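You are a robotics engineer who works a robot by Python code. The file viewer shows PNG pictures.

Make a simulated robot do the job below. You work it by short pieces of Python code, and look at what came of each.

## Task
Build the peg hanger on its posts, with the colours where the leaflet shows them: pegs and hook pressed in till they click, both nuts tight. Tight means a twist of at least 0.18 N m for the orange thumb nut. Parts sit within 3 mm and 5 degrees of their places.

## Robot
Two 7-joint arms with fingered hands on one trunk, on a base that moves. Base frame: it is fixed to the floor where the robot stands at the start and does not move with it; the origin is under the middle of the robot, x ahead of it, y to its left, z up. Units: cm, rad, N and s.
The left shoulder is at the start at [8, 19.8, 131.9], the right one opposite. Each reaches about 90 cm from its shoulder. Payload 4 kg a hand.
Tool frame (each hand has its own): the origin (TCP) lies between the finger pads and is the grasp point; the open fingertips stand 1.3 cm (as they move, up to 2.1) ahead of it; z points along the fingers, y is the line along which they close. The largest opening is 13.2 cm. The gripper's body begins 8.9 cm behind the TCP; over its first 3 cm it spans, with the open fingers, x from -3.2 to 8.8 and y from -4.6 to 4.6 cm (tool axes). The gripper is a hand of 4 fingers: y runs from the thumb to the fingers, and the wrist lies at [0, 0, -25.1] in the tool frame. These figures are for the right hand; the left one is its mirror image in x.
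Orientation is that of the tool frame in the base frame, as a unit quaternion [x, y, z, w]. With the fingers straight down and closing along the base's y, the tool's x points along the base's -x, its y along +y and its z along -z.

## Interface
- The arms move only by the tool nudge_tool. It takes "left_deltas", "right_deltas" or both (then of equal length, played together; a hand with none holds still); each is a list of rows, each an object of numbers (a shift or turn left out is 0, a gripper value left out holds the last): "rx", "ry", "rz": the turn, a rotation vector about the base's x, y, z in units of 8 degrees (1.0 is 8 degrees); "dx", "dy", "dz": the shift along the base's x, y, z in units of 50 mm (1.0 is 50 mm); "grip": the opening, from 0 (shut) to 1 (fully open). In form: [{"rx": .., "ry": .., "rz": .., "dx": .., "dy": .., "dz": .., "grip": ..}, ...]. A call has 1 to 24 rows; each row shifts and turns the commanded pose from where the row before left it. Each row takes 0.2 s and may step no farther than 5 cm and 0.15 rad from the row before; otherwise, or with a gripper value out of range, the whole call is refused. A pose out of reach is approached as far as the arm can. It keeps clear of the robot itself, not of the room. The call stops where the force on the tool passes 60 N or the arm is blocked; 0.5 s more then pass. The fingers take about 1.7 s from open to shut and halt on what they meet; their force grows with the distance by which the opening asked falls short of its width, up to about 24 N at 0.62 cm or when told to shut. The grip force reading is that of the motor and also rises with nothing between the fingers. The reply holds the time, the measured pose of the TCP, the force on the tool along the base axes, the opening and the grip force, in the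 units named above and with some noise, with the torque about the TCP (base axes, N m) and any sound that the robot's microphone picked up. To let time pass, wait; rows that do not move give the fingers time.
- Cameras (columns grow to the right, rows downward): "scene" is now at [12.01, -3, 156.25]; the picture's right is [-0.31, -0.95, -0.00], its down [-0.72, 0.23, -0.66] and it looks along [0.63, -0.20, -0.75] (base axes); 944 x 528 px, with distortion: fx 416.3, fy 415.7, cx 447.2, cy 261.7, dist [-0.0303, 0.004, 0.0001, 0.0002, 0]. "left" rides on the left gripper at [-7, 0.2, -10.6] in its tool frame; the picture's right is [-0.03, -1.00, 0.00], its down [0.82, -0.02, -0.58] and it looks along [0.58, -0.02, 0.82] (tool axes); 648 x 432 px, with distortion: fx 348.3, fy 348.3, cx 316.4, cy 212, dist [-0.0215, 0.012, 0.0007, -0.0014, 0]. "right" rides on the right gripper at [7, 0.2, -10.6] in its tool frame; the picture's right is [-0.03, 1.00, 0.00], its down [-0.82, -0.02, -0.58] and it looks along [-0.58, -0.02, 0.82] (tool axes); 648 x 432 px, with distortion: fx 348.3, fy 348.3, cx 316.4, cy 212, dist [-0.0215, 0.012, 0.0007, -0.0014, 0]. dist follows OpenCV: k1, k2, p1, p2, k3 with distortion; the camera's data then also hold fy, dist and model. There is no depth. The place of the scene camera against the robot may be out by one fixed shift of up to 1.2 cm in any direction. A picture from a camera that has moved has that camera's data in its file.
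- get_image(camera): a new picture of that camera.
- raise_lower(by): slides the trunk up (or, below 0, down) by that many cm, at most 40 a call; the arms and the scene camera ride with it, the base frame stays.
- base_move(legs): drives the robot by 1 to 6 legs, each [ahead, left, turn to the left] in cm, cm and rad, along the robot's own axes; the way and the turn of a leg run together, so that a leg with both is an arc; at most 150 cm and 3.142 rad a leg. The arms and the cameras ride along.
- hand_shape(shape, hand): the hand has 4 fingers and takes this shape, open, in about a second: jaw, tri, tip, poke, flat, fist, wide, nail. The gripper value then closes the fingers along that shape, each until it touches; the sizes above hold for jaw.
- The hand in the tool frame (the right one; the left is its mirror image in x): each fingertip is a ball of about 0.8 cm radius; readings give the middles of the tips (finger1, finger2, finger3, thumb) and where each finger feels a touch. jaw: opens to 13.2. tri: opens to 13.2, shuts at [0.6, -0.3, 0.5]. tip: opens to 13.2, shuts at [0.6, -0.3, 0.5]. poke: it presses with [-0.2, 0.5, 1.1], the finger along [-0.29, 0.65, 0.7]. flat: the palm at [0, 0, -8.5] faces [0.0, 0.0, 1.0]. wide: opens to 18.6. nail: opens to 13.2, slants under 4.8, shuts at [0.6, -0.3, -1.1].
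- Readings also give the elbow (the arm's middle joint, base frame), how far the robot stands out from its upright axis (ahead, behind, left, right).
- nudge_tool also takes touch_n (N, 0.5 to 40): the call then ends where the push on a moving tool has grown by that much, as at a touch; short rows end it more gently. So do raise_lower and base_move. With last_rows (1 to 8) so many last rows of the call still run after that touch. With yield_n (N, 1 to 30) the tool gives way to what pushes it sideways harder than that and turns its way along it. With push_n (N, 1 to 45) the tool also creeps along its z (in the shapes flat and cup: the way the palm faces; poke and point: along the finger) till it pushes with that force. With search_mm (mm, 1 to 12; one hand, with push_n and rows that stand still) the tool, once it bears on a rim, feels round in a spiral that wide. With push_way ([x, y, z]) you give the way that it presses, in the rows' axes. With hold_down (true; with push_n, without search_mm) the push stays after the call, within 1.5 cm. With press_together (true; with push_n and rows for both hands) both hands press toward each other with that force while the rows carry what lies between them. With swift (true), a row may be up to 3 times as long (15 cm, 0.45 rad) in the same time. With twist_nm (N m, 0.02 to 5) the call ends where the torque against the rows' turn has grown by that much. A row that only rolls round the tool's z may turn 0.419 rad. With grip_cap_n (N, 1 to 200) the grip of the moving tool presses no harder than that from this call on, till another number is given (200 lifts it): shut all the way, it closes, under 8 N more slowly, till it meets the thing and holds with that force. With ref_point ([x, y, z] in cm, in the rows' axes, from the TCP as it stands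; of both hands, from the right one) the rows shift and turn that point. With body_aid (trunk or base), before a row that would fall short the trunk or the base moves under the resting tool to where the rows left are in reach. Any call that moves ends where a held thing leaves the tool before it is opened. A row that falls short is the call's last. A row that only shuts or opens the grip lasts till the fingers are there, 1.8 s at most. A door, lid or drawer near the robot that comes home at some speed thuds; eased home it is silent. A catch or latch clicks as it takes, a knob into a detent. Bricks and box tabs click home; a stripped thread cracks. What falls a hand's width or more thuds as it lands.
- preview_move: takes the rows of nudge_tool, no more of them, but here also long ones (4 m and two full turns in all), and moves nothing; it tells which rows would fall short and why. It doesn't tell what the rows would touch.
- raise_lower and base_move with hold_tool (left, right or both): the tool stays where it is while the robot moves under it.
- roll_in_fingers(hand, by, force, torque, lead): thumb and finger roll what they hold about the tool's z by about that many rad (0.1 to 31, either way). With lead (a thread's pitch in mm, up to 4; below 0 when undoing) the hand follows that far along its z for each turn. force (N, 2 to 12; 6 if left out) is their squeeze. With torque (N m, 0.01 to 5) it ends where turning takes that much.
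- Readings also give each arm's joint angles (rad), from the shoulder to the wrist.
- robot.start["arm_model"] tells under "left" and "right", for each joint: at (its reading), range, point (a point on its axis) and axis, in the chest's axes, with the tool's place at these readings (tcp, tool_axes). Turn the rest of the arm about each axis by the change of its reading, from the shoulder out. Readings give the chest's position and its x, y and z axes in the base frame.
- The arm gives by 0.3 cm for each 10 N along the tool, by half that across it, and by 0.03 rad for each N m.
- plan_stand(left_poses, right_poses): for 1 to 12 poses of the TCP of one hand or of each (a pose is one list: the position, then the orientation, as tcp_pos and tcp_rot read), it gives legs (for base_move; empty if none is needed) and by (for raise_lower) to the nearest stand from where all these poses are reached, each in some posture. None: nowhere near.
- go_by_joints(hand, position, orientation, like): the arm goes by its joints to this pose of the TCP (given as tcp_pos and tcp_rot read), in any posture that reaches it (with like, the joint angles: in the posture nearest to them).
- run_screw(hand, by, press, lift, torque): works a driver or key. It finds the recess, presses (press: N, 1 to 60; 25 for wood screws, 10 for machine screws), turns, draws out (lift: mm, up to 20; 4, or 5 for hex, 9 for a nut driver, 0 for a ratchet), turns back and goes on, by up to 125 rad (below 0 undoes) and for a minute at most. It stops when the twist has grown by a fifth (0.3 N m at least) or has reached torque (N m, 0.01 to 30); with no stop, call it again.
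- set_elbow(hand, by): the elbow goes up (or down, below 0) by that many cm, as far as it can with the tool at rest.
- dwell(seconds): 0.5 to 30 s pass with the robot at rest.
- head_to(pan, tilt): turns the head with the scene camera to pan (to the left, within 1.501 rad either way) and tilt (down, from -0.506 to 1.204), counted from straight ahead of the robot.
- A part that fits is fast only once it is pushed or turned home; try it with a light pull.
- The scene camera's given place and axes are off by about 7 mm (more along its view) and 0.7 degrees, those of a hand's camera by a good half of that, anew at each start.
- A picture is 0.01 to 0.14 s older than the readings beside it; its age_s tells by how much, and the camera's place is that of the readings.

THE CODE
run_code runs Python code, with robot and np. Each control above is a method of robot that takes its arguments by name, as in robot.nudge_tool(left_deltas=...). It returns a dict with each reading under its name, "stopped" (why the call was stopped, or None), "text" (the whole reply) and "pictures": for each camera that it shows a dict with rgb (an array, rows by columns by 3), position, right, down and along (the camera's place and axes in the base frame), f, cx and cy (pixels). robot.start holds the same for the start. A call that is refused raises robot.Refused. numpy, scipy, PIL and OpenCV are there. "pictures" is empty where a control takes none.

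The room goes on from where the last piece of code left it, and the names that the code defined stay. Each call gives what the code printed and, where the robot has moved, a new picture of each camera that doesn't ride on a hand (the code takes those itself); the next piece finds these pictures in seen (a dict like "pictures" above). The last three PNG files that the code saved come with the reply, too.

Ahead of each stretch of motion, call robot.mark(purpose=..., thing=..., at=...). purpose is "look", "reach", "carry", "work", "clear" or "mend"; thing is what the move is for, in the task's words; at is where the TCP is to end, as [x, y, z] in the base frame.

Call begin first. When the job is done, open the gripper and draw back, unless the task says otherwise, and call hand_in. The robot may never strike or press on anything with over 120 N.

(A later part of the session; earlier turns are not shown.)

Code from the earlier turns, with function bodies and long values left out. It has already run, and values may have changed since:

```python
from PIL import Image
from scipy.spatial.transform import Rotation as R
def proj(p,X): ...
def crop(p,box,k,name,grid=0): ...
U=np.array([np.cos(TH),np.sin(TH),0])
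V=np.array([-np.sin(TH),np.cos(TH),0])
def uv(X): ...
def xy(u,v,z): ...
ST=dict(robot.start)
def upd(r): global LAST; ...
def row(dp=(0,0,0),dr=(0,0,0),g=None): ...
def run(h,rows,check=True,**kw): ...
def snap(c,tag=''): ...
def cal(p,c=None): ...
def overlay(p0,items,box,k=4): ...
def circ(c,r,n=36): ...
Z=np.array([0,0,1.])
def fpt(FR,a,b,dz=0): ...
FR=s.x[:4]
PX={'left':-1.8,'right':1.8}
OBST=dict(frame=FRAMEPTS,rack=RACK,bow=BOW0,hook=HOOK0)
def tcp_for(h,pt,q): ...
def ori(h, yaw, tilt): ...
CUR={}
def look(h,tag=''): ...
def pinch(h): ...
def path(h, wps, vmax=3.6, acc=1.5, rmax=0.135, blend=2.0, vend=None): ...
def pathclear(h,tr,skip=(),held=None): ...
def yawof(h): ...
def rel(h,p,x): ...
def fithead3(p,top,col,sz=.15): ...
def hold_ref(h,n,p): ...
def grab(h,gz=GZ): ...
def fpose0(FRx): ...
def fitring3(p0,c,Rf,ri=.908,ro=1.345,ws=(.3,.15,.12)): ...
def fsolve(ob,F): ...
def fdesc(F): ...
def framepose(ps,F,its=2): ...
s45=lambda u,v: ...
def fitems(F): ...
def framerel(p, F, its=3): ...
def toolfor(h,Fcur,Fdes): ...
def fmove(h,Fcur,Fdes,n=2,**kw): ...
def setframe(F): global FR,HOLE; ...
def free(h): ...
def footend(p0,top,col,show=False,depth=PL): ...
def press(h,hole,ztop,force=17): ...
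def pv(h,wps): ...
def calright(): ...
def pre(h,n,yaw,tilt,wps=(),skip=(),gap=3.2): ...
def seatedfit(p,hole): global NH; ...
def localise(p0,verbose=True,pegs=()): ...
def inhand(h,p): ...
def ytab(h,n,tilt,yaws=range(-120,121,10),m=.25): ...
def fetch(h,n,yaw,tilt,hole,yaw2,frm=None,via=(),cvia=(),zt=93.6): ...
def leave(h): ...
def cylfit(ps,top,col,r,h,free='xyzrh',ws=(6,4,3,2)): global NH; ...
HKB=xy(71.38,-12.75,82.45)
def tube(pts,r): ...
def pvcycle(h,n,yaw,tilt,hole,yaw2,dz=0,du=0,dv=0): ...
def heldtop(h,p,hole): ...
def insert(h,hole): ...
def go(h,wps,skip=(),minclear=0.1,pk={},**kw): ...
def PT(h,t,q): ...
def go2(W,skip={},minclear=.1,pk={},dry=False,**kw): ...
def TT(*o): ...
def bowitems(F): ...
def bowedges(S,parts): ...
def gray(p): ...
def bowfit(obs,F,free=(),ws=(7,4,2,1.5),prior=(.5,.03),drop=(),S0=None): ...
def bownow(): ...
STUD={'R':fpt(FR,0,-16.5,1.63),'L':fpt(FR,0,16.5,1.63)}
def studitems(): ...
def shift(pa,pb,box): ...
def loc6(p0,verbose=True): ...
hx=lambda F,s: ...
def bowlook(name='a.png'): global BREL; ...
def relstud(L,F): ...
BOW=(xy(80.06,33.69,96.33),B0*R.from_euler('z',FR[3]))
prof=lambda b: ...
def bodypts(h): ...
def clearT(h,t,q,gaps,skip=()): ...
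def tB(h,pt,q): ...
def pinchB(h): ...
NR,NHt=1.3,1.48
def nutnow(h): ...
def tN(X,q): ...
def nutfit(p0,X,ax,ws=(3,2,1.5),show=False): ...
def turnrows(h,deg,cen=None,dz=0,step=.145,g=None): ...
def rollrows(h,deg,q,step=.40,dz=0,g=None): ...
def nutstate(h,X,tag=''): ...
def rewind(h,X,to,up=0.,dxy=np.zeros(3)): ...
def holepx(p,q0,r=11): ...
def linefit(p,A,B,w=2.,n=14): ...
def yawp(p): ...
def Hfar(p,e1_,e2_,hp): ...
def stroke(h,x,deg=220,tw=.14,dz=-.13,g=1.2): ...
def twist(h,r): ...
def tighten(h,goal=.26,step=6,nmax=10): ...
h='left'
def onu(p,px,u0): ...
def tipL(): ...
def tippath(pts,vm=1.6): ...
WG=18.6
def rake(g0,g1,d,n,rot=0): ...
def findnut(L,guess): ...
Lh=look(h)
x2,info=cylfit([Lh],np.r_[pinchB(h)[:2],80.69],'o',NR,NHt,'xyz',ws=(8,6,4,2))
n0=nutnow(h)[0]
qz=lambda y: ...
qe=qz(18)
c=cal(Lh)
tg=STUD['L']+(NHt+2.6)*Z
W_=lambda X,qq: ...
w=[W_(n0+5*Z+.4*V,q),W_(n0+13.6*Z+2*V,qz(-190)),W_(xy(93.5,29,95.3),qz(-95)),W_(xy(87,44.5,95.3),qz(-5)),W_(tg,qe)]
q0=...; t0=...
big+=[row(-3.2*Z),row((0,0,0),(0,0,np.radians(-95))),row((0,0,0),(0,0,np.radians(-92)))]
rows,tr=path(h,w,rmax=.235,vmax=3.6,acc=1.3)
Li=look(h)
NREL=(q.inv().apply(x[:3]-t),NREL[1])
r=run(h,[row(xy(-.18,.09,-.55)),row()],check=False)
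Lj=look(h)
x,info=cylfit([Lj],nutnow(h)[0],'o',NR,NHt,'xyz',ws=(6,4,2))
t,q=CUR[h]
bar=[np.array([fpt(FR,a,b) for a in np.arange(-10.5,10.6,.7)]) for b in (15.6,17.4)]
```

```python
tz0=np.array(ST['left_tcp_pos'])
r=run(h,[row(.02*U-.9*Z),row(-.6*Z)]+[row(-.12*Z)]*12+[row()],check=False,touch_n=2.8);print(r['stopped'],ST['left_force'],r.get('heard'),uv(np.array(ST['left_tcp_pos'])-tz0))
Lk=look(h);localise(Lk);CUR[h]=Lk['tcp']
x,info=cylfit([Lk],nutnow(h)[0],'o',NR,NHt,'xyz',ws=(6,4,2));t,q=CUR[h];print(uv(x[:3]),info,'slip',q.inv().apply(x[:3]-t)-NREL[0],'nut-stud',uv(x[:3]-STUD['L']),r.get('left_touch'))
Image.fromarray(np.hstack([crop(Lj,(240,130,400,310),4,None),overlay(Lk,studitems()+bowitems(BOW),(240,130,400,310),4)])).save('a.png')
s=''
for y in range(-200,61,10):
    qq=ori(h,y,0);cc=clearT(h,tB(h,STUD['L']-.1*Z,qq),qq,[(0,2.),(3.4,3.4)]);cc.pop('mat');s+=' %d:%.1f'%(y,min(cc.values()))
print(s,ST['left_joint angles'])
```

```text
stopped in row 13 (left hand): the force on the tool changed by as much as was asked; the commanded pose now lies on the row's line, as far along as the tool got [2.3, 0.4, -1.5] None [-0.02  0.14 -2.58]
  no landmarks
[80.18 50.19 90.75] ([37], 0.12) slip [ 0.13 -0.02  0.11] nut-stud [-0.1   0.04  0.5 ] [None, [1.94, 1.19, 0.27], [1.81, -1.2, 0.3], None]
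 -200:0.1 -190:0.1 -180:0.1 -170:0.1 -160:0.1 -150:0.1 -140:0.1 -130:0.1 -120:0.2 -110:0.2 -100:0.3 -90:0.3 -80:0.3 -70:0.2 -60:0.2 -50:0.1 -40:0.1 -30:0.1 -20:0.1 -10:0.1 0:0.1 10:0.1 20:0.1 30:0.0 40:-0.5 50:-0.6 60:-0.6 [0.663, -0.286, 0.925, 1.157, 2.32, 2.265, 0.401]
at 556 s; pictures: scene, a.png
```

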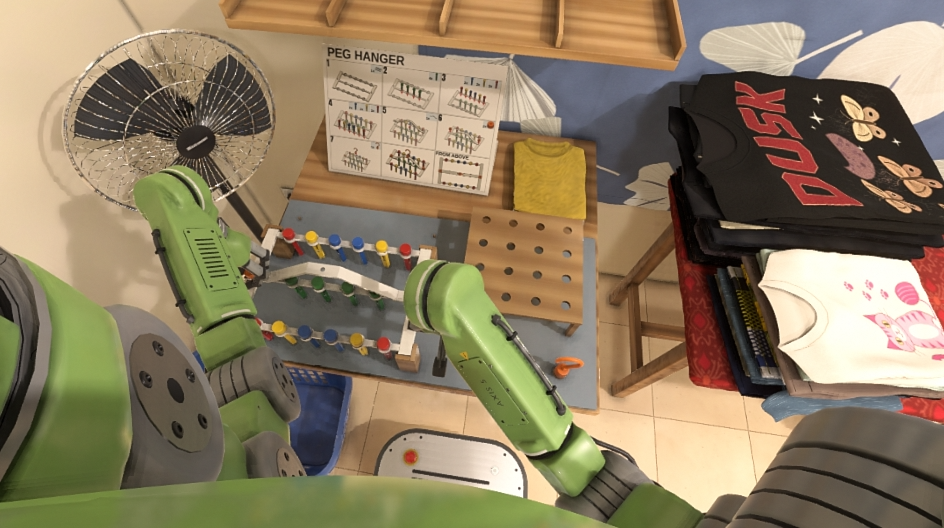

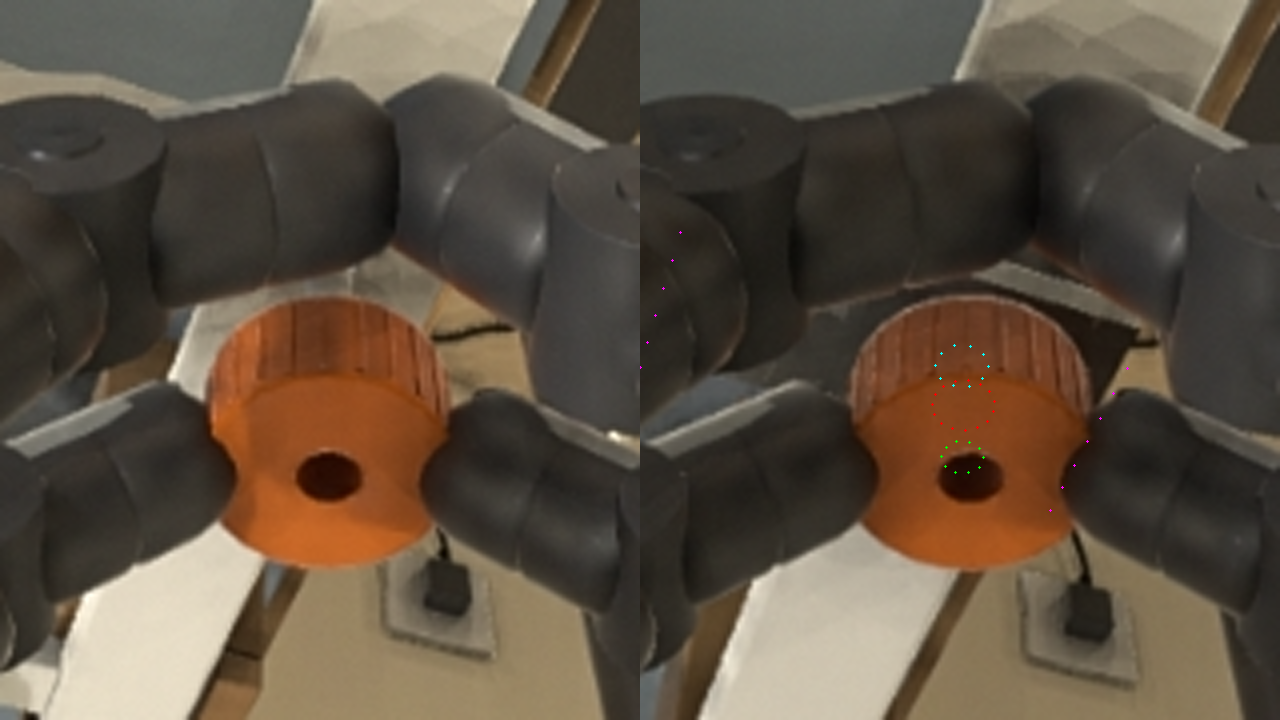

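```python
robot.mark(purpose='work',thing='orange thumb nut',at=list(CUR[h][0]))
GS={'left':WG,'right':13.2}
def merge(tr,mx):
    n=len(tr);rows=[];i=0
    while i<n:
        k=min(1 if i<1 or n-i<=1 else 2 if i<3 or n-i<=4 else 3,mx,n-i);rows.append({a:sum(x.get(a,0) for x in tr[i:i+k]) for a in('dx','dy','dz','rx','ry','rz')});i+=k
    return rows
def rewind(h,X,to,up=0.):
    t,q=CUR[h];cen=t+q.apply([-PX[h],0,.4]);deg=(to-yawof(h))%360;F=np.array(ST[h+'_force'])
    rows=merge(turnrows(h,deg,cen,step=.1,dz=up),3)
    r=run(h,[row(g=3.4/GS[h])]+rows,swift=True);return nutstate(h,X,'back')
def stroke(h,x,deg,tw=.14,dz=-.15,g=1.5,fast=False):
    t,q=CUR[h];e=q.inv().apply(x[:3]-t)-[1.87,-.03,0];e[2]=0;e=np.clip(e,-.25,.25)
    r=run(h,[row(q.apply(e))]*bool(np.linalg.norm(e)>.08)+[row(g=g/GS[h])],check=False)
    if ST[h+'_grasp_force']<8: r=run(h,[row(g=g/GS[h])],check=False)
    c0=ST['clock'];look(h);t,q=CUR[h];cen=t+q.apply([-PX[h],0,.4])
    r=run(h,merge(turnrows(h,-deg,cen,step=.085,dz=dz),3),twist_nm=tw,swift=True) if fast else run(h,turnrows(h,-deg,cen,step=.1495,dz=dz),twist_nm=tw)
    print(' turn took',round(ST['clock']-c0,1));return nutstate(h,x[:3],'stroke')
t,q=CUR[h];cen=t+q.apply([1.8,0,.4])
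r=run(h,turnrows(h,-186,cen,step=.1495),push_n=3,push_way=[0,0,-1],twist_nm=.2);p1,x=nutstate(h,x[:3],'first');print(ST['left_joint angles'],r.get('left_touch'))
if not r['stopped']:
    p2,x=rewind(h,x[:3],20,up=.0)
    Image.fromarray(np.hstack([crop(p1,(250,160,390,300),5,None,10),crop(p2,(250,160,390,300),5,None,10)])).save('a.png')
```

```text
first 561.1 yaw -168.4 nut (array([80.09, 50.09, 90.73]), array([ 1.89, -0.04,  0.16])) F [ 1.8 -1.3  4.8] T [0.02 0.07 0.02] Tz about nut 0.0 gap 2.19 gf 23.7 None 
[0.635, -0.274, 1.213, 0.716, 2.471, 2.026, -2.672] [None, [1.88, 1.19, 0.26], [1.78, -1.24, 0.35], None]
back 566.1 yaw 20.3 nut (array([80.07, 50.13, 90.91]), array([ 1.94, -0.13, -0.19])) F [-1.3  0.3  0.1] T [-0.01  0.   -0.02] Tz about nut -0.026 gap 3.43 gf 0.1 None
at 566 s; pictures: scene, a.png
```

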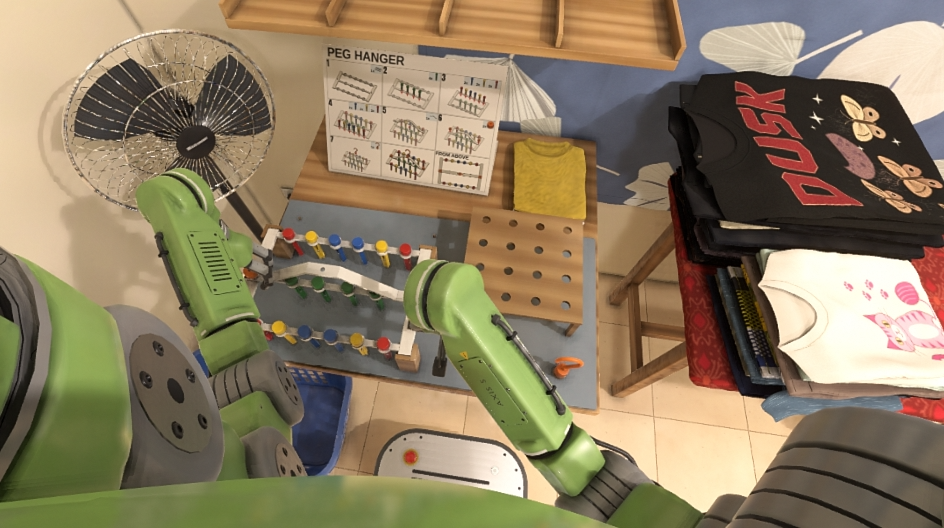

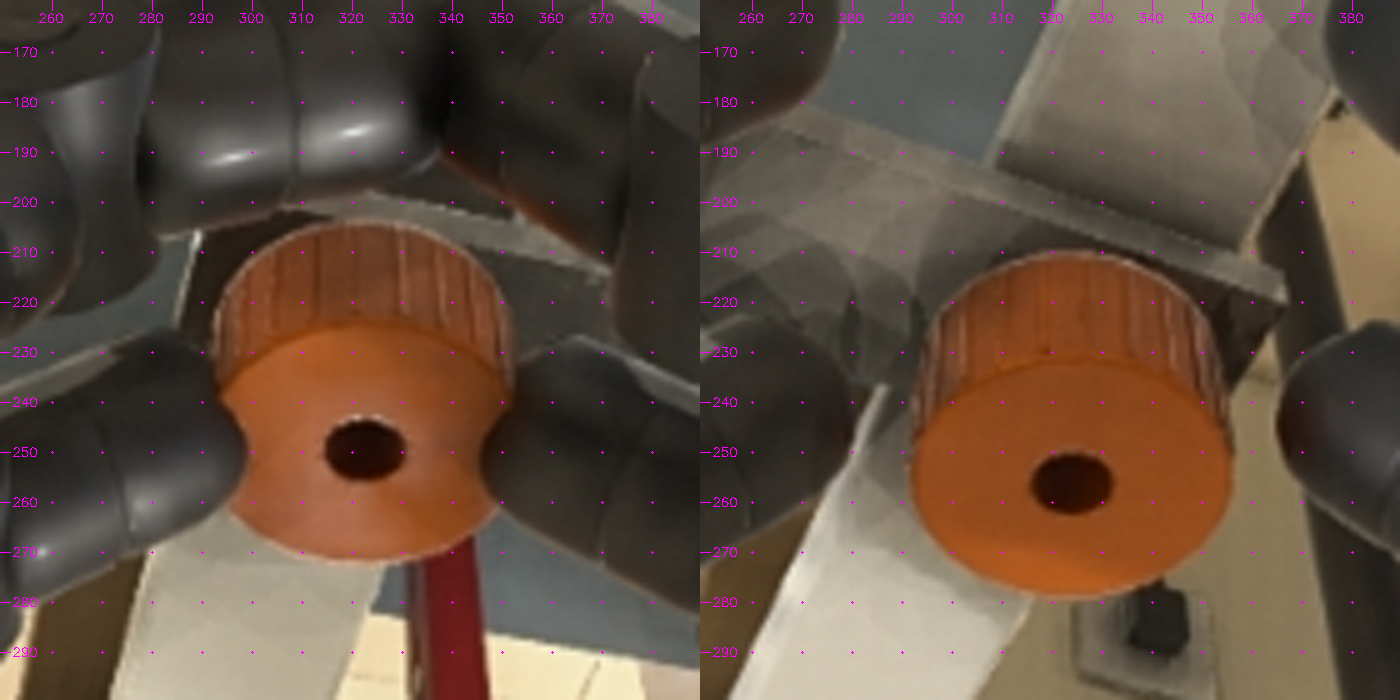

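```python
for k in range(4):
    p1,x=stroke(h,x,199,dz=-.12,fast=True)
    if LAST['stopped']: break
    p2,x=rewind(h,x[:3],20,up=.12+np.clip(-.02-CUR[h][1].inv().apply(x[:3]-CUR[h][0])[2]-.1,-.08,.08))
Image.fromarray(np.hstack([crop(p1,(250,160,390,300),5,None,10),crop(p2,(250,160,390,300),5,None,10)])).save('a.png');print(ST['left_joint angles'])
```

```text
turn took 3.5
stroke 571.5 yaw -178.8 nut (array([80.07, 49.95, 90.58]), array([ 1.96, -0.1 , -0.05])) F [ 3.1 -0.7  0.6] T [ 0.01 -0.04  0.01] Tz about nut 0.014 gap 1.77 gf 11.5 None 
back 575.4 yaw 20.3 nut (array([80.09, 50.24, 90.86]), array([ 1.79, -0.06, -0.21])) F [-0.4  0.7 -0.2] T [-0.02  0.02  0.02] Tz about nut 0.007 gap 3.34 gf 0.0 None 
 turn took 3.6
stroke 581.2 yaw -179.1 nut (array([80.11, 50.06, 90.63]), array([ 2.04, -0.11, -0.04])) F [ 4.5 -3.3  0.9] T [ 0.01 -0.02  0.03] Tz about nut -0.003 gap 1.48 gf 0.1 None 
back 585.8 yaw 20.4 nut (array([80.25, 50.27, 90.68]), array([ 1.88, -0.06, -0.26])) F [-0.3  1.   1.1] T [-0.03 -0.02 -0.01] Tz about nut -0.028 gap 3.35 gf 0.0 None 
 turn took 3.0
stroke 590.8 yaw -130.5 nut (array([80.2 , 50.03, 90.62]), array([ 2.  , -0.13, -0.18])) F [ 6.9  0.8 -1.4] T [ 0.03 -0.09  0.13] Tz about nut 0.077 gap 1.46 gf 0.0 None stopped in row 13 (left hand): the torque grew by the amount asked; th
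[0.665, -0.206, 1.019, 0.885, 2.433, 2.094, -2.08]
at 591 s; pictures: scene, a.png
```

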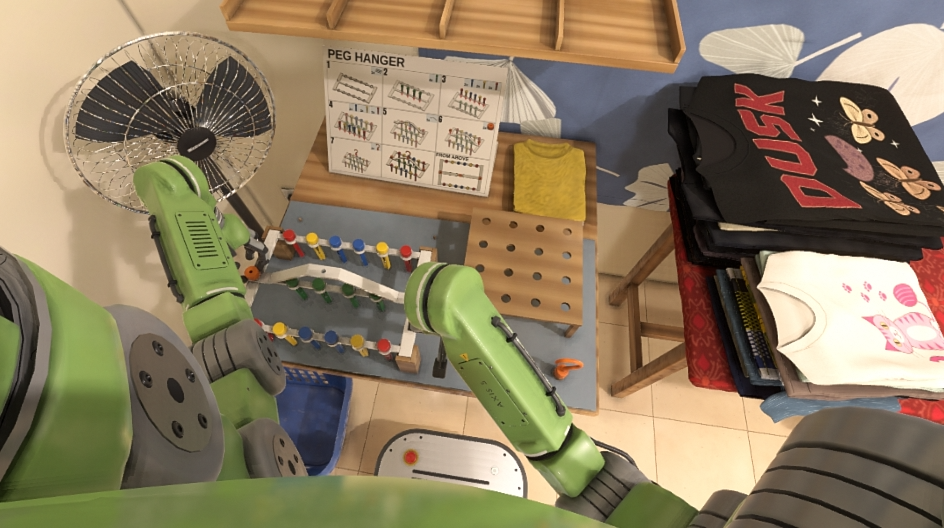

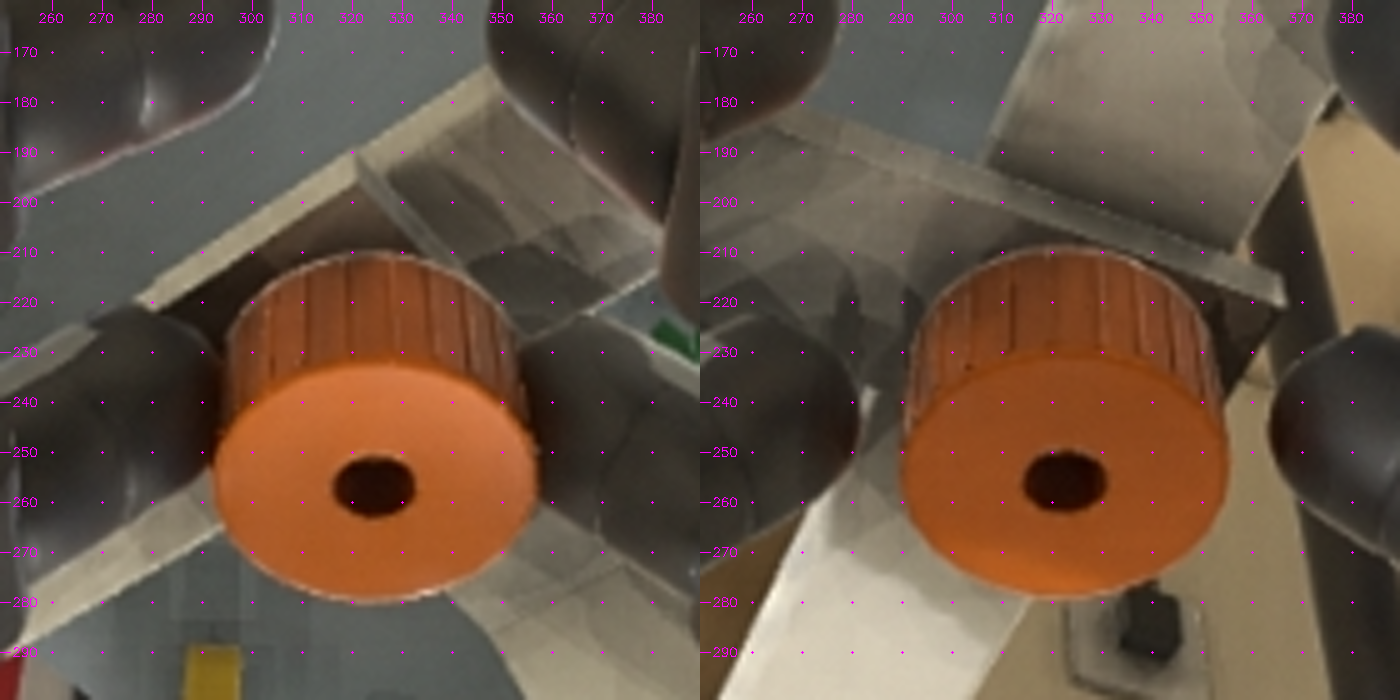

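```python
print(LAST.get('left_touch'),ST['left_fingertips'])
XC=1.87
def rewind(h,X,to,up=0.,d=np.zeros(3)):
    t,q=CUR[h];cen=t+q.apply([XC,0,.4]);deg=(to-yawof(h))%360
    rows=merge(turnrows(h,deg,cen,step=.1),3);rows[0]['dz']+=up/5;rows[0]['dx']+=d[0]/5;rows[0]['dy']+=d[1]/5
    r=run(h,[row(g=3.4/GS[h])]+rows,swift=True);return nutstate(h,X,'back')
def stroke(h,x,deg,tw=.16,dz=-.12,g=1.0,fast=False):
    t,q=CUR[h];e=q.inv().apply(x[:3]-t)-[1.88,-.06,0];e[2]=0;e=np.clip(e,-.25,.25)
    r=run(h,[row(q.apply(e))]*bool(np.linalg.norm(e)>.08)+[row(g=g/GS[h])],check=False);print(' grip',ST[h+'_grasp_force'],ST[h+'_force'],r.get(h+'_touch'))
    c0=ST['clock'];look(h);t,q=CUR[h];cen=t+q.apply([XC,0,.4])
    r=run(h,merge(turnrows(h,-deg,cen,step=.085,dz=dz),3),twist_nm=tw,swift=True) if fast else run(h,turnrows(h,-deg,cen,step=.1495,dz=dz),twist_nm=tw)
    print(' turn took',round(ST['clock']-c0,1),r.get(h+'_touch'));return nutstate(h,x[:3],'stroke')
t,q=CUR[h];d=q.apply([.12,-.07,0])
p2,x=rewind(h,x[:3],20,up=.3,d=d)
p1,x=stroke(h,x,199,fast=True)
Image.fromarray(np.hstack([crop(p2,(250,160,390,300),5,None,10),crop(p1,(250,160,390,300),5,None,10)])).save('a.png')
```

```text
[None, [1.52, 1.81, 1.53], [2.07, -1.45, 0.85], None] [[-1.81, 1.48, 0.57], [1.83, 1.86, 0.69], [1.82, -1.81, 0.55], [-1.86, -1.5, 0.49]]
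back 595.0 yaw 20.2 nut (array([80.2 , 50.29, 90.6 ]), array([ 2.13, -0.2 ,  0.17])) F [0.  0.1 0.6] T [ 0.01  0.01 -0.01] Tz about nut -0.012 gap 3.36 gf 0.0 None 
 grip 24.8 [-0.1, -0.2, -1.7] [None, [1.93, 1.2, 0.42], [1.82, -1.17, 0.37], None]
 turn took 3.9 [None, [1.93, 1.19, 0.39], [1.77, -1.16, 0.32], None]
stroke 604.1 yaw -179.0 nut (array([79.97, 49.98, 90.51]), array([ 2.05, -0.05,  0.08])) F [ 1.7 -0.1 -1.7] T [-0.03 -0.04  0.01] Tz about nut 0.017 gap 1.91 gf 24.3 None
at 604 s; pictures: scene, a.png
```

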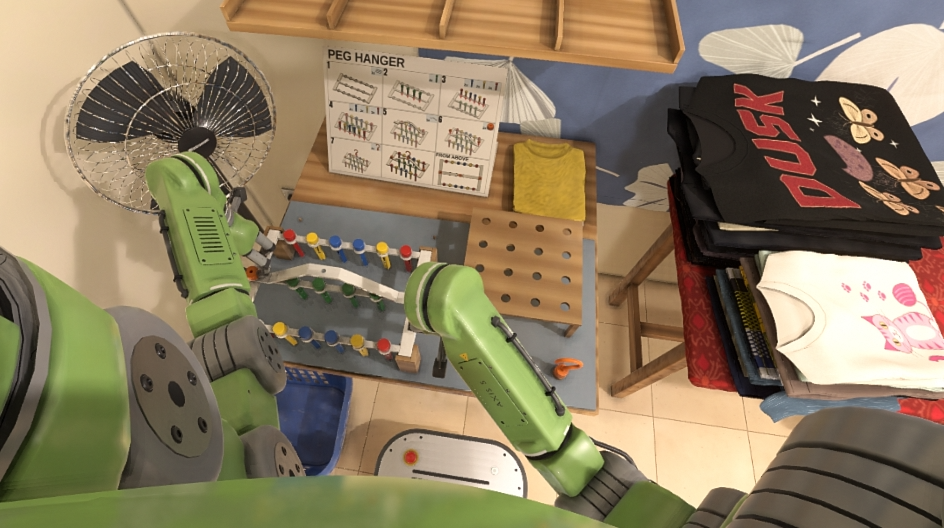

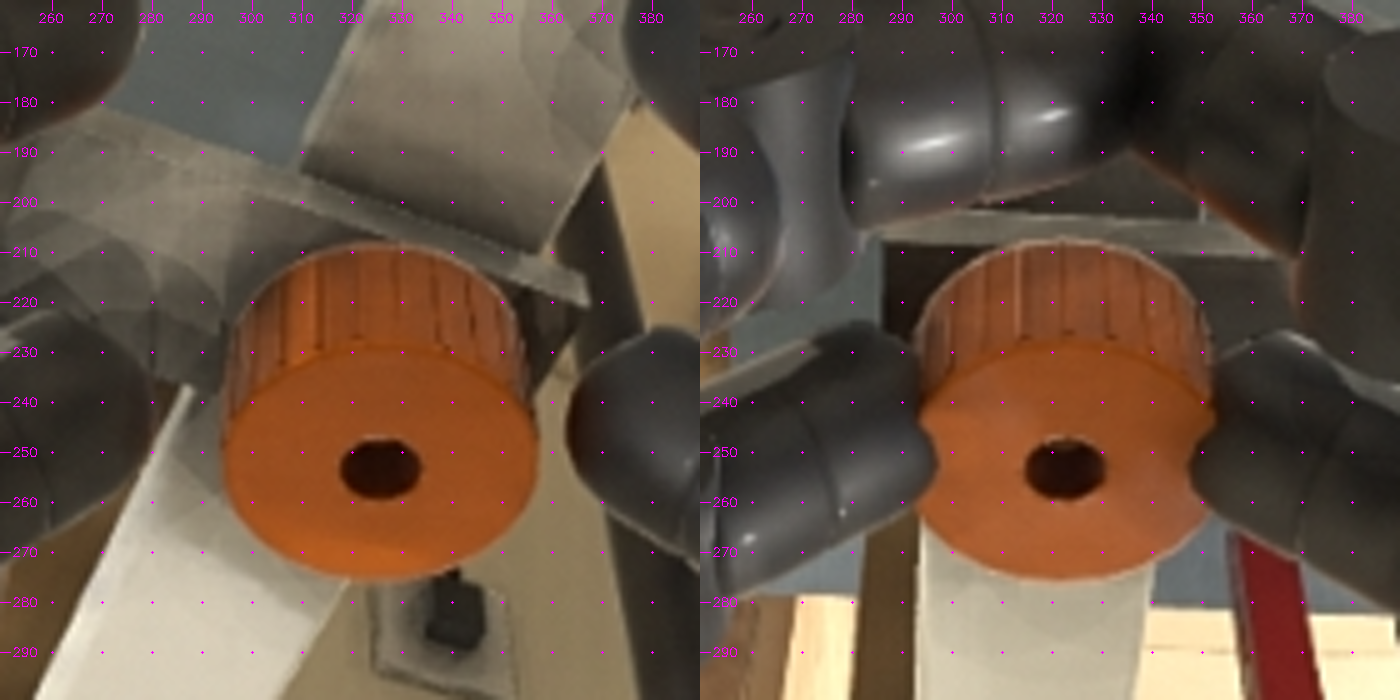

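```python
def stroke(h,x,deg,tw=.16,dz=-.07,g=1.1,fast=False):
    t,q=CUR[h];e=q.inv().apply(x[:3]-t)-[1.93,-.06,0];e[2]=0;e=np.clip(e,-.25,.25)
    r=run(h,[row(q.apply(e))]*bool(np.linalg.norm(e)>.08)+[row(g=g/GS[h])],check=False);print(' grip',ST[h+'_grasp_force'],ST[h+'_force'])
    c0=ST['clock'];look(h);t,q=CUR[h];cen=t+q.apply([XC,0,.4])
    rows=merge(turnrows(h,-deg,cen,step=.085,dz=dz),3) if fast else turnrows(h,-deg,cen,step=.1495,dz=dz);rows[0]['dz']-=.1/5
    r=run(h,rows,twist_nm=tw,swift=fast)
    print(' turn took',round(ST['clock']-c0,1),r.get(h+'_touch'));return nutstate(h,x[:3],'stroke')
for k in range(2):
    p2,x=rewind(h,x[:3],20,up=.03 if k==0 else .12)
    p1,x=stroke(h,x,199,fast=True)
    if LAST['stopped']: break
Image.fromarray(np.hstack([crop(p2,(250,160,390,300),5,None,10),crop(p1,(250,160,390,300),5,None,10)])).save('a.png')
```

```text
back 610.4 yaw 20.3 nut (array([80.17, 50.18, 90.71]), array([1.89, 0.12, 0.03])) F [ 0.3  0.7 -0.1] T [0.01 0.02 0.01] Tz about nut -0.002 gap 3.31 gf 0.1 None 
 grip 24.1 [-0.3, -1.2, -1.0]
 turn took 3.7 [None, [1.64, 1.26, 0.42], [1.89, -1.24, 0.47], None]
stroke 619.3 yaw -179.1 nut (array([80.02, 50.  , 90.47]), array([ 2.11, -0.06,  0.09])) F [ 0.3  1.1 -0.3] T [ 0.03  0.   -0.02] Tz about nut 0.001 gap 1.84 gf 24.0 None 
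back 623.7 yaw 20.4 nut (array([80.15, 50.07, 90.57]), array([ 2.  , -0.26, -0.01])) F [-0.7 -0.2 -0.4] T [ 0.01 -0.03  0.  ] Tz about nut 0.003 gap 3.52 gf 0.0 None 
 grip 24.4 [-1.0, -0.6, -1.6]
 turn took 4.0 [None, [1.94, 1.14, 0.33], [1.77, -1.23, 0.38], None]
stroke 633.0 yaw -178.7 nut (array([79.92, 50.05, 90.43]), array([ 2.04, -0.02, -0.02])) F [-0.4 -1.8 -0.2] T [0.02 0.03 0.08] Tz about nut 0.047 gap 1.93 gf 23.9 None
at 633 s; pictures: scene, a.png
```

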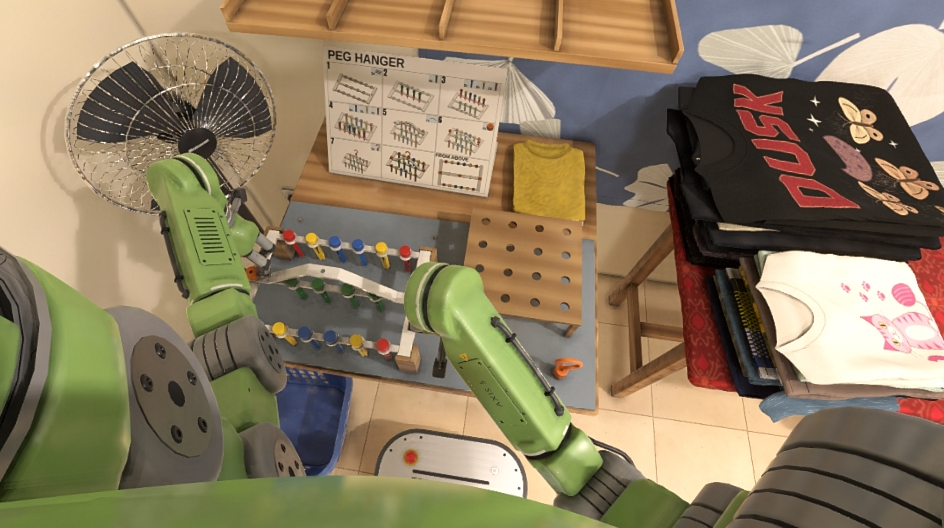

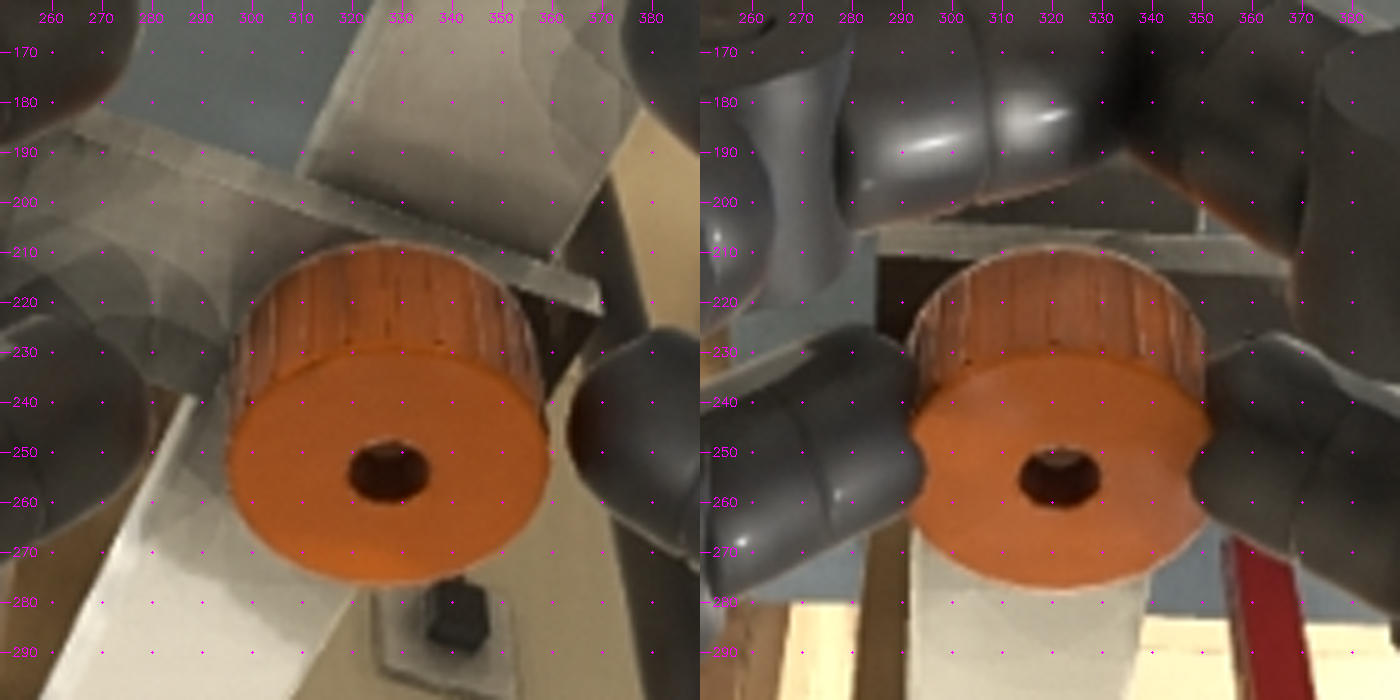

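```python
for k in range(2):
    p2,x=rewind(h,x[:3],20,up=.14)
    p1,x=stroke(h,x,199,tw=.14)
    if LAST['stopped']: break
Image.fromarray(np.hstack([crop(p2,(250,160,390,300),5,None,10),crop(p1,(250,160,390,300),5,None,10)])).save('a.png')
```

```text
back 639.1 yaw 20.2 nut (array([80.15, 50.21, 90.55]), array([ 1.95, -0.  ,  0.1 ])) F [-0.2 -0.2  0.2] T [-0.01  0.01  0.  ] Tz about nut 0.003 gap 3.39 gf 0.1 None 
 grip 24.2 [-1.7, -0.6, -2.2]
 turn took 5.5 [None, [1.99, 1.37, 0.37], [1.7, -1.14, 0.48], None]
stroke 649.7 yaw -179.2 nut (array([80.03, 50.12, 90.35]), array([ 2.  , -0.03,  0.02])) F [ 2.5 -0.5  1.5] T [0.02 0.   0.01] Tz about nut 0.015 gap 1.93 gf 24.0 None 
back 654.1 yaw 20.3 nut (array([80.13, 50.14, 90.46]), array([1.92, 0.03, 0.11])) F [ 0.3  0.7 -0.7] T [-0.01  0.04  0.02] Tz about nut 0.008 gap 3.48 gf 0.1 None 
 grip 24.1 [-0.6, 0.7, -2.6]
 turn took 2.9 [None, [1.73, 1.35, 0.45], [1.86, -1.2, 0.37], None]
stroke 662.4 yaw -55.3 nut (array([80.34, 50.11, 90.43]), array([ 2.05, -0.04,  0.1 ])) F [-1.  -0.8 -0.6] T [0.01 0.01 0.09] Tz about nut 0.111 gap 2.0 gf 24.0 None stopped in row 10 (left hand): the torque grew by the amount asked; th
at 663 s; pictures: scene, a.png
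```

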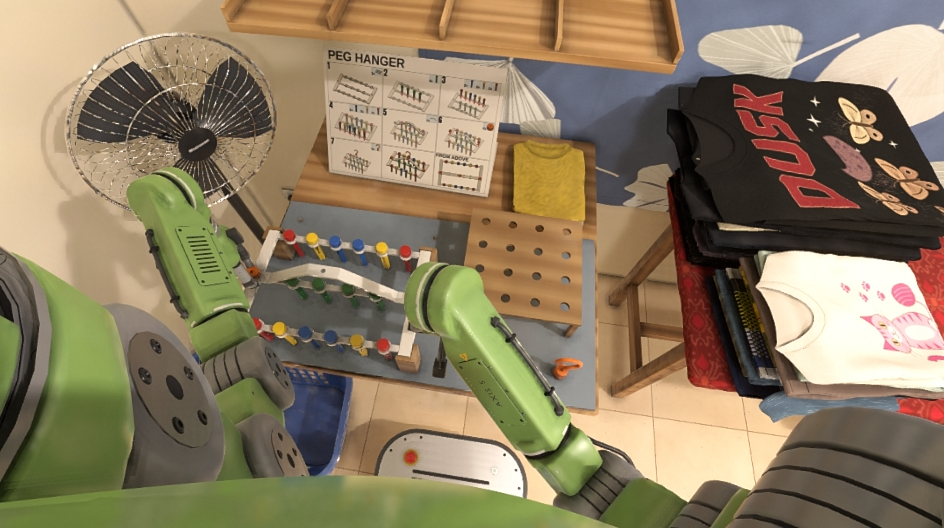

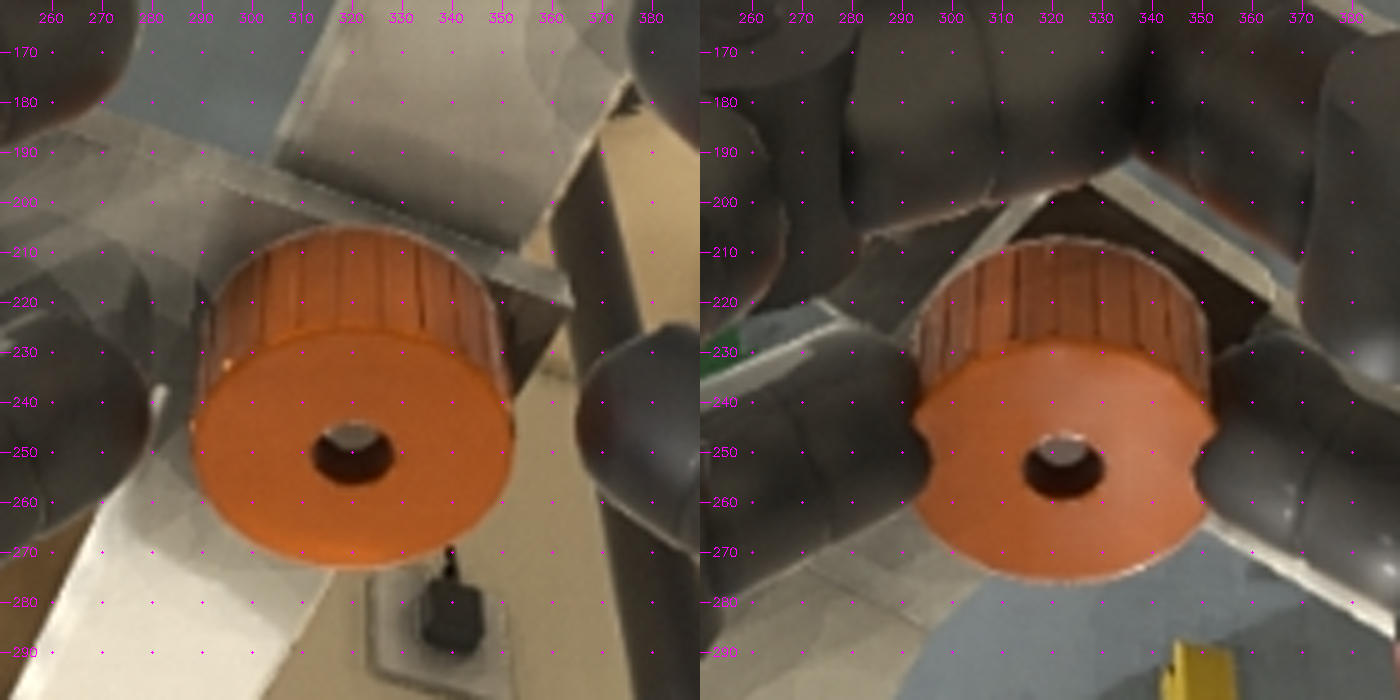

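```python
log=tighten(h,goal=.27,step=3.5,nmax=7);p5=look(h);Image.fromarray(np.hstack([crop(p1,(250,160,390,300),5,None,10),crop(p5,(250,160,390,300),5,None,10)])).save('a.png');print(LAST.get('left_touch'))
```

```text
0 665.4 yaw -58.8 Tz 0.243 F [-0.94 -1.61  0.18] T [-0.02  0.06  0.22] gf 23.3 None None
1 666.3 yaw -61.9 Tz 0.285 F [ 0.03 -1.64 -0.35] T [0.01 0.   0.28] gf 24.1 None None
[None, [1.73, 1.27, 0.4], [2.0, -1.27, 0.4], None]
at 666 s; pictures: scene, a.png
```

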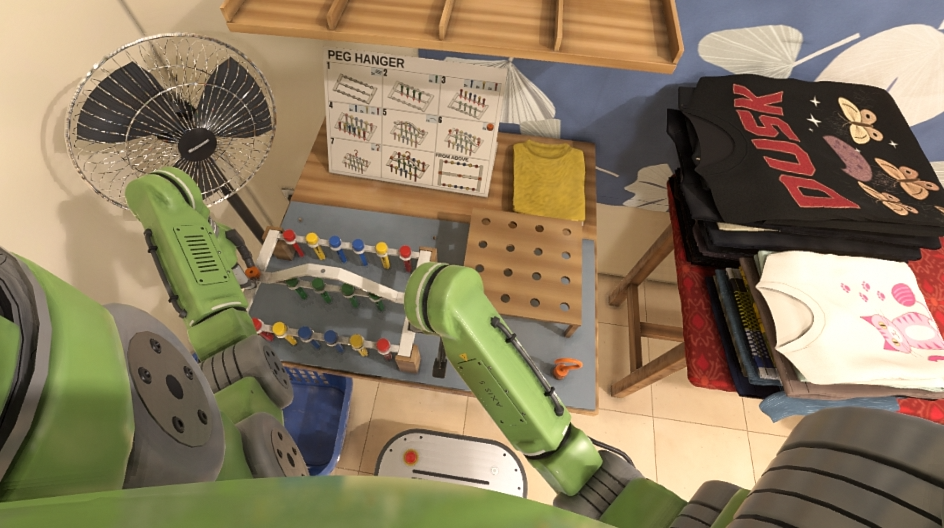

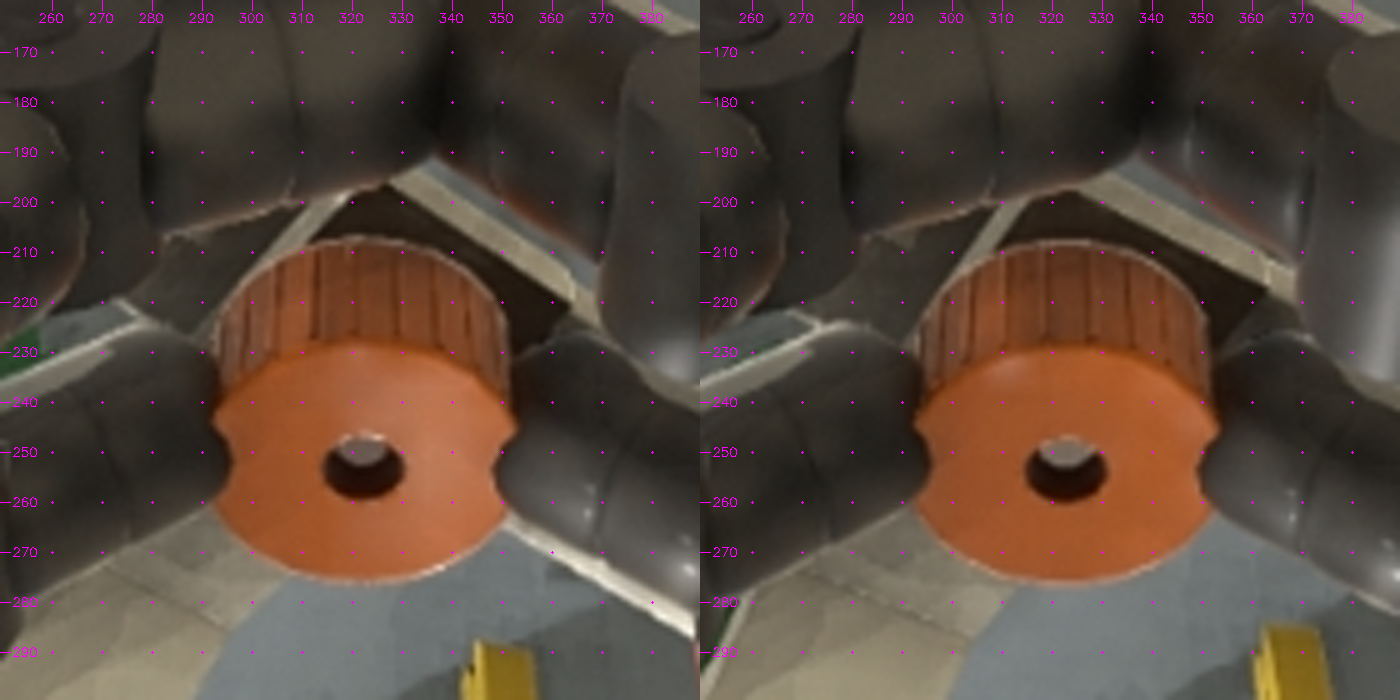

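```python
h='left';OBST['nutL']=np.vstack([circ(STUD['L']+dz*Z,r_,24) for dz,r_ in((.4,1.3),(.4,.6),(-.3,1.3),(-.9,1.3))])
robot.mark(purpose='clear',thing='orange thumb nut',at=list(xy(80,52,101)))
r=run(h,[row(g=4./WG)],check=False);print(r.get('left_touch'),ST['left_finger_gap'],ST['left_force'],r.get('heard'))
if r.get('left_touch') is None and ST['left_finger_gap']>3.4:
    look(h);p0=pinch(h);q=ori(h,-84,14)
    Lp=go(h,[(p0+3.5*Z,None,4.*13.2/WG),(xy(79.6,55.5,101.5),q,7*13.2/WG)],skip=('nutL',));localise(Lp)
    Image.fromarray(overlay(Lp,bowitems(BOW),(0,0,648,432),2)).save('a.png')
look('right');h='right';t0_,q0_=CUR[h];print(uv(HKB))
for yaw in (89,-91):
  for pr in 'AB':
    for tilt in (0,8,-8):
        q=ori(h,yaw,tilt);f=(lambda X:tcp_for(h,X,q)) if pr=='A' else (lambda X:tB(h,X,q));g=HKB-.7*Z;m=BOW[0]+1.7*Z
        qm=R.from_rotvec((q*q0_.inv()).as_rotvec()/2)*q0_
        seq=[(f(xy(72,-2,94)),qm),(f(g+11*Z),q),(f(g),q),(f(g+4*Z),q),(f(xy(75,8,97)),q),(f(m+3.5*Z),q),(f(m-.5*Z),q)];rows=[];t0,q0=t0_,q0_
        for t1,qq in seq: rows.append(row(t1-t0,(qq*q0.inv()).as_rotvec()));t0,q0=t1,qq
        print(yaw,pr,tilt,clearT(h,f(g),q,[3.6,(2.,0) if pr=='A' else (0,2.)],skip=('hook',)),robot.preview_move(right_deltas=rows)['text'].split('\n')[0][:150])
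```

```text
None 4.16 [-0.9, -0.1, -0.2] None
go left 7 rows; clear (0.14, 'bow') t 669.5 stop None pinch [ 79.55  55.57 101.55] err [-0.05  0.07  0.05] F [0.1, 0.8, 0.8] gap 6.85 []
  loc ['f0', 'f1', 'f2', 'f3', 'n3', 'f4'] [0.19 0.02 0.24] sd [0.03 0.08 0.07] res 0.72
[ 71.38 -12.75  82.45]
89 A 0 {'rack': 1.69, 'mat': 1.65} every row is in reach
89 A 8 {'rack': 1.66, 'mat': 1.65} every row is in reach
89 A -8 {'rack': 1.69, 'mat': 1.15} every row is in reach
89 B 0 {'rack': 1.69, 'mat': 1.65} every row is in reach
89 B 8 {'rack': 1.69, 'mat': 1.15} every row is in reach
89 B -8 {'rack': 1.69, 'mat': 1.65} every row is in reach
-91 A 0 {'rack': 1.69, 'mat': 1.65} right hand would fall short: row 6, 7 (row 6: joint 7 at its end (1 is at the shoulder); short by 1.0 cm and 0.0 rad; another posture of the arm reach
-91 A 8 {'rack': 1.69, 'mat': 1.65} right hand would fall short: row 6, 7 (row 6: joint 7 at its end (1 is at the shoulder); short by 0.6 cm and 0.0 rad; another posture of the arm reach
-91 A -8 {'rack': 1.69, 'mat': 1.15} right hand would fall short: row 6, 7 (row 6: joint 7 at its end (1 is at the shoulder); short by 3.3 cm and 0.0 rad; another posture of the arm reach
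-91 B 0 {'rack': 1.69, 'mat': 1.65} right hand would fall short: row 6, 7 (row 6: joint 7 at its end (1 is at the shoulder); short by 5.0 cm and 0.0 rad; another posture of the arm reach
-91 B 8 {'rack': 1.69, 'mat': 1.15} right hand would fall short: row 6, 7 (row 6: joint 7 at its end (1 is at the shoulder); short by 4.6 cm and 0.0 rad; another posture of the arm reach
-91 B -8 {'rack': 1.66, 'mat': 1.65} right hand would fall short: row 6, 7 (row 6: joint 7 at its end (1 is at the shoulder); short by 7.0 cm and 0.0 rad; another posture of the arm reach
at 669 s; pictures: scene, a.png
```

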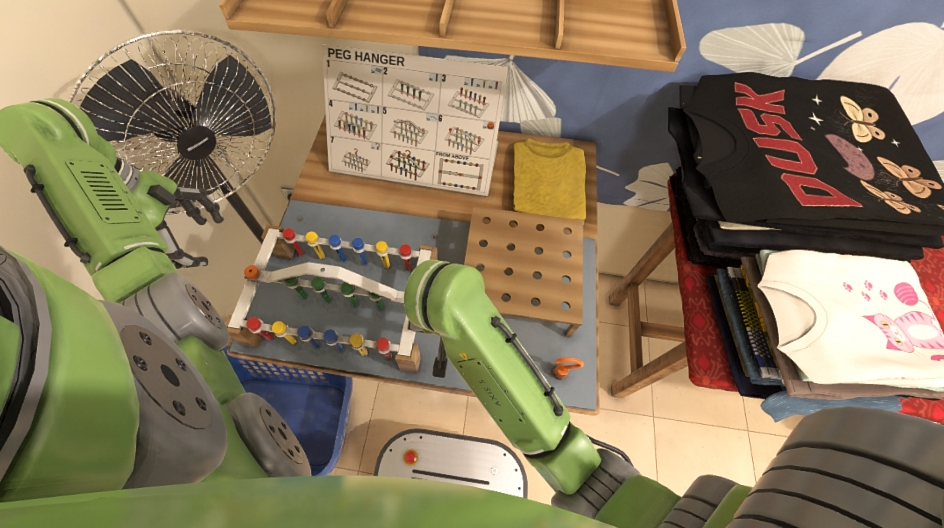

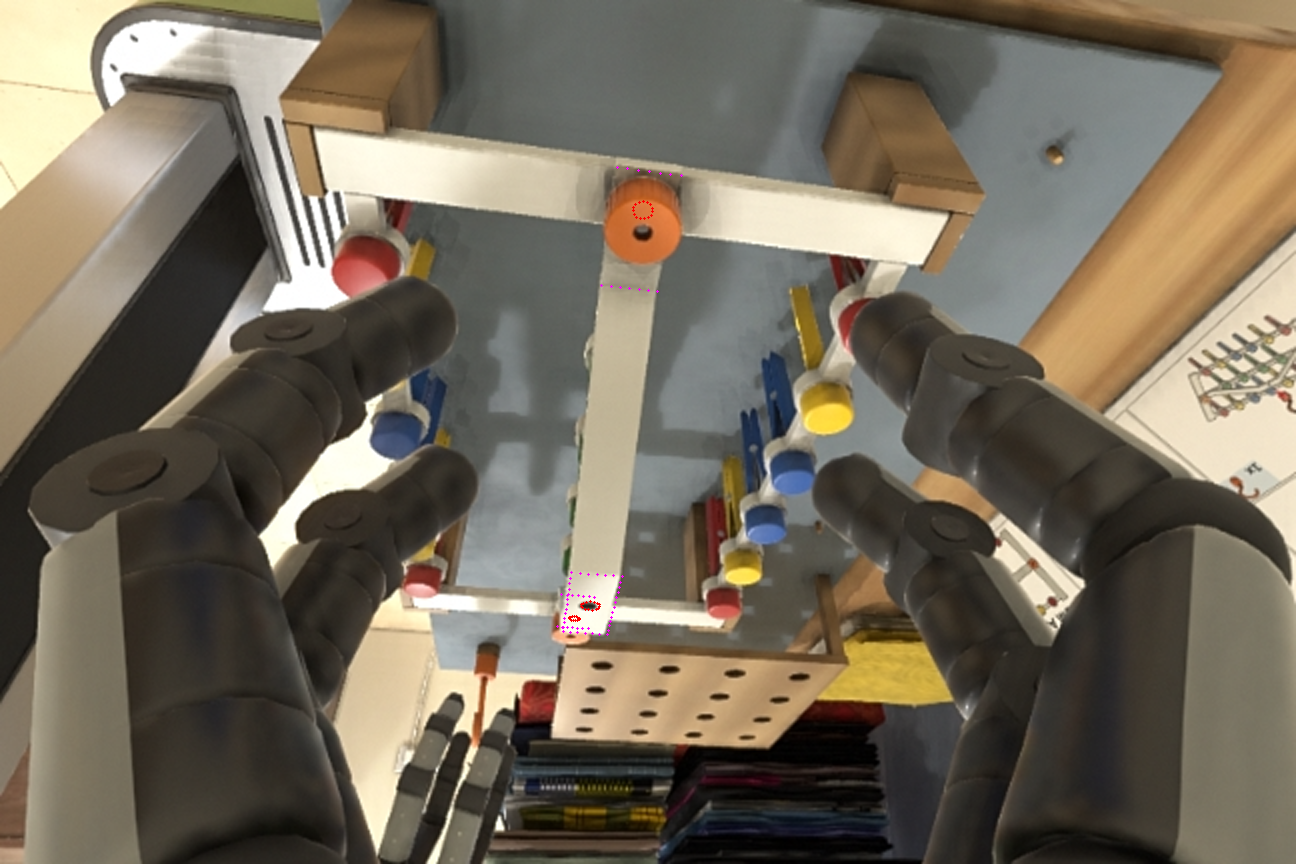

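```python
Rr=look('right');Sn=snap('scene')
a=crop(Rr,(290,285,480,430),5,None)[::-1,::-1];Image.fromarray(np.ascontiguousarray(a)).save('a.png')
b=crop(Sn,(535,340,605,400),8,None,10);c_=crop(Lp,(215,310,275,385),6.4,None,10);Image.fromarray(np.hstack([b,c_[:480]])).save('b.png')
```

```text
at 669 s; pictures: a.png, b.png
```

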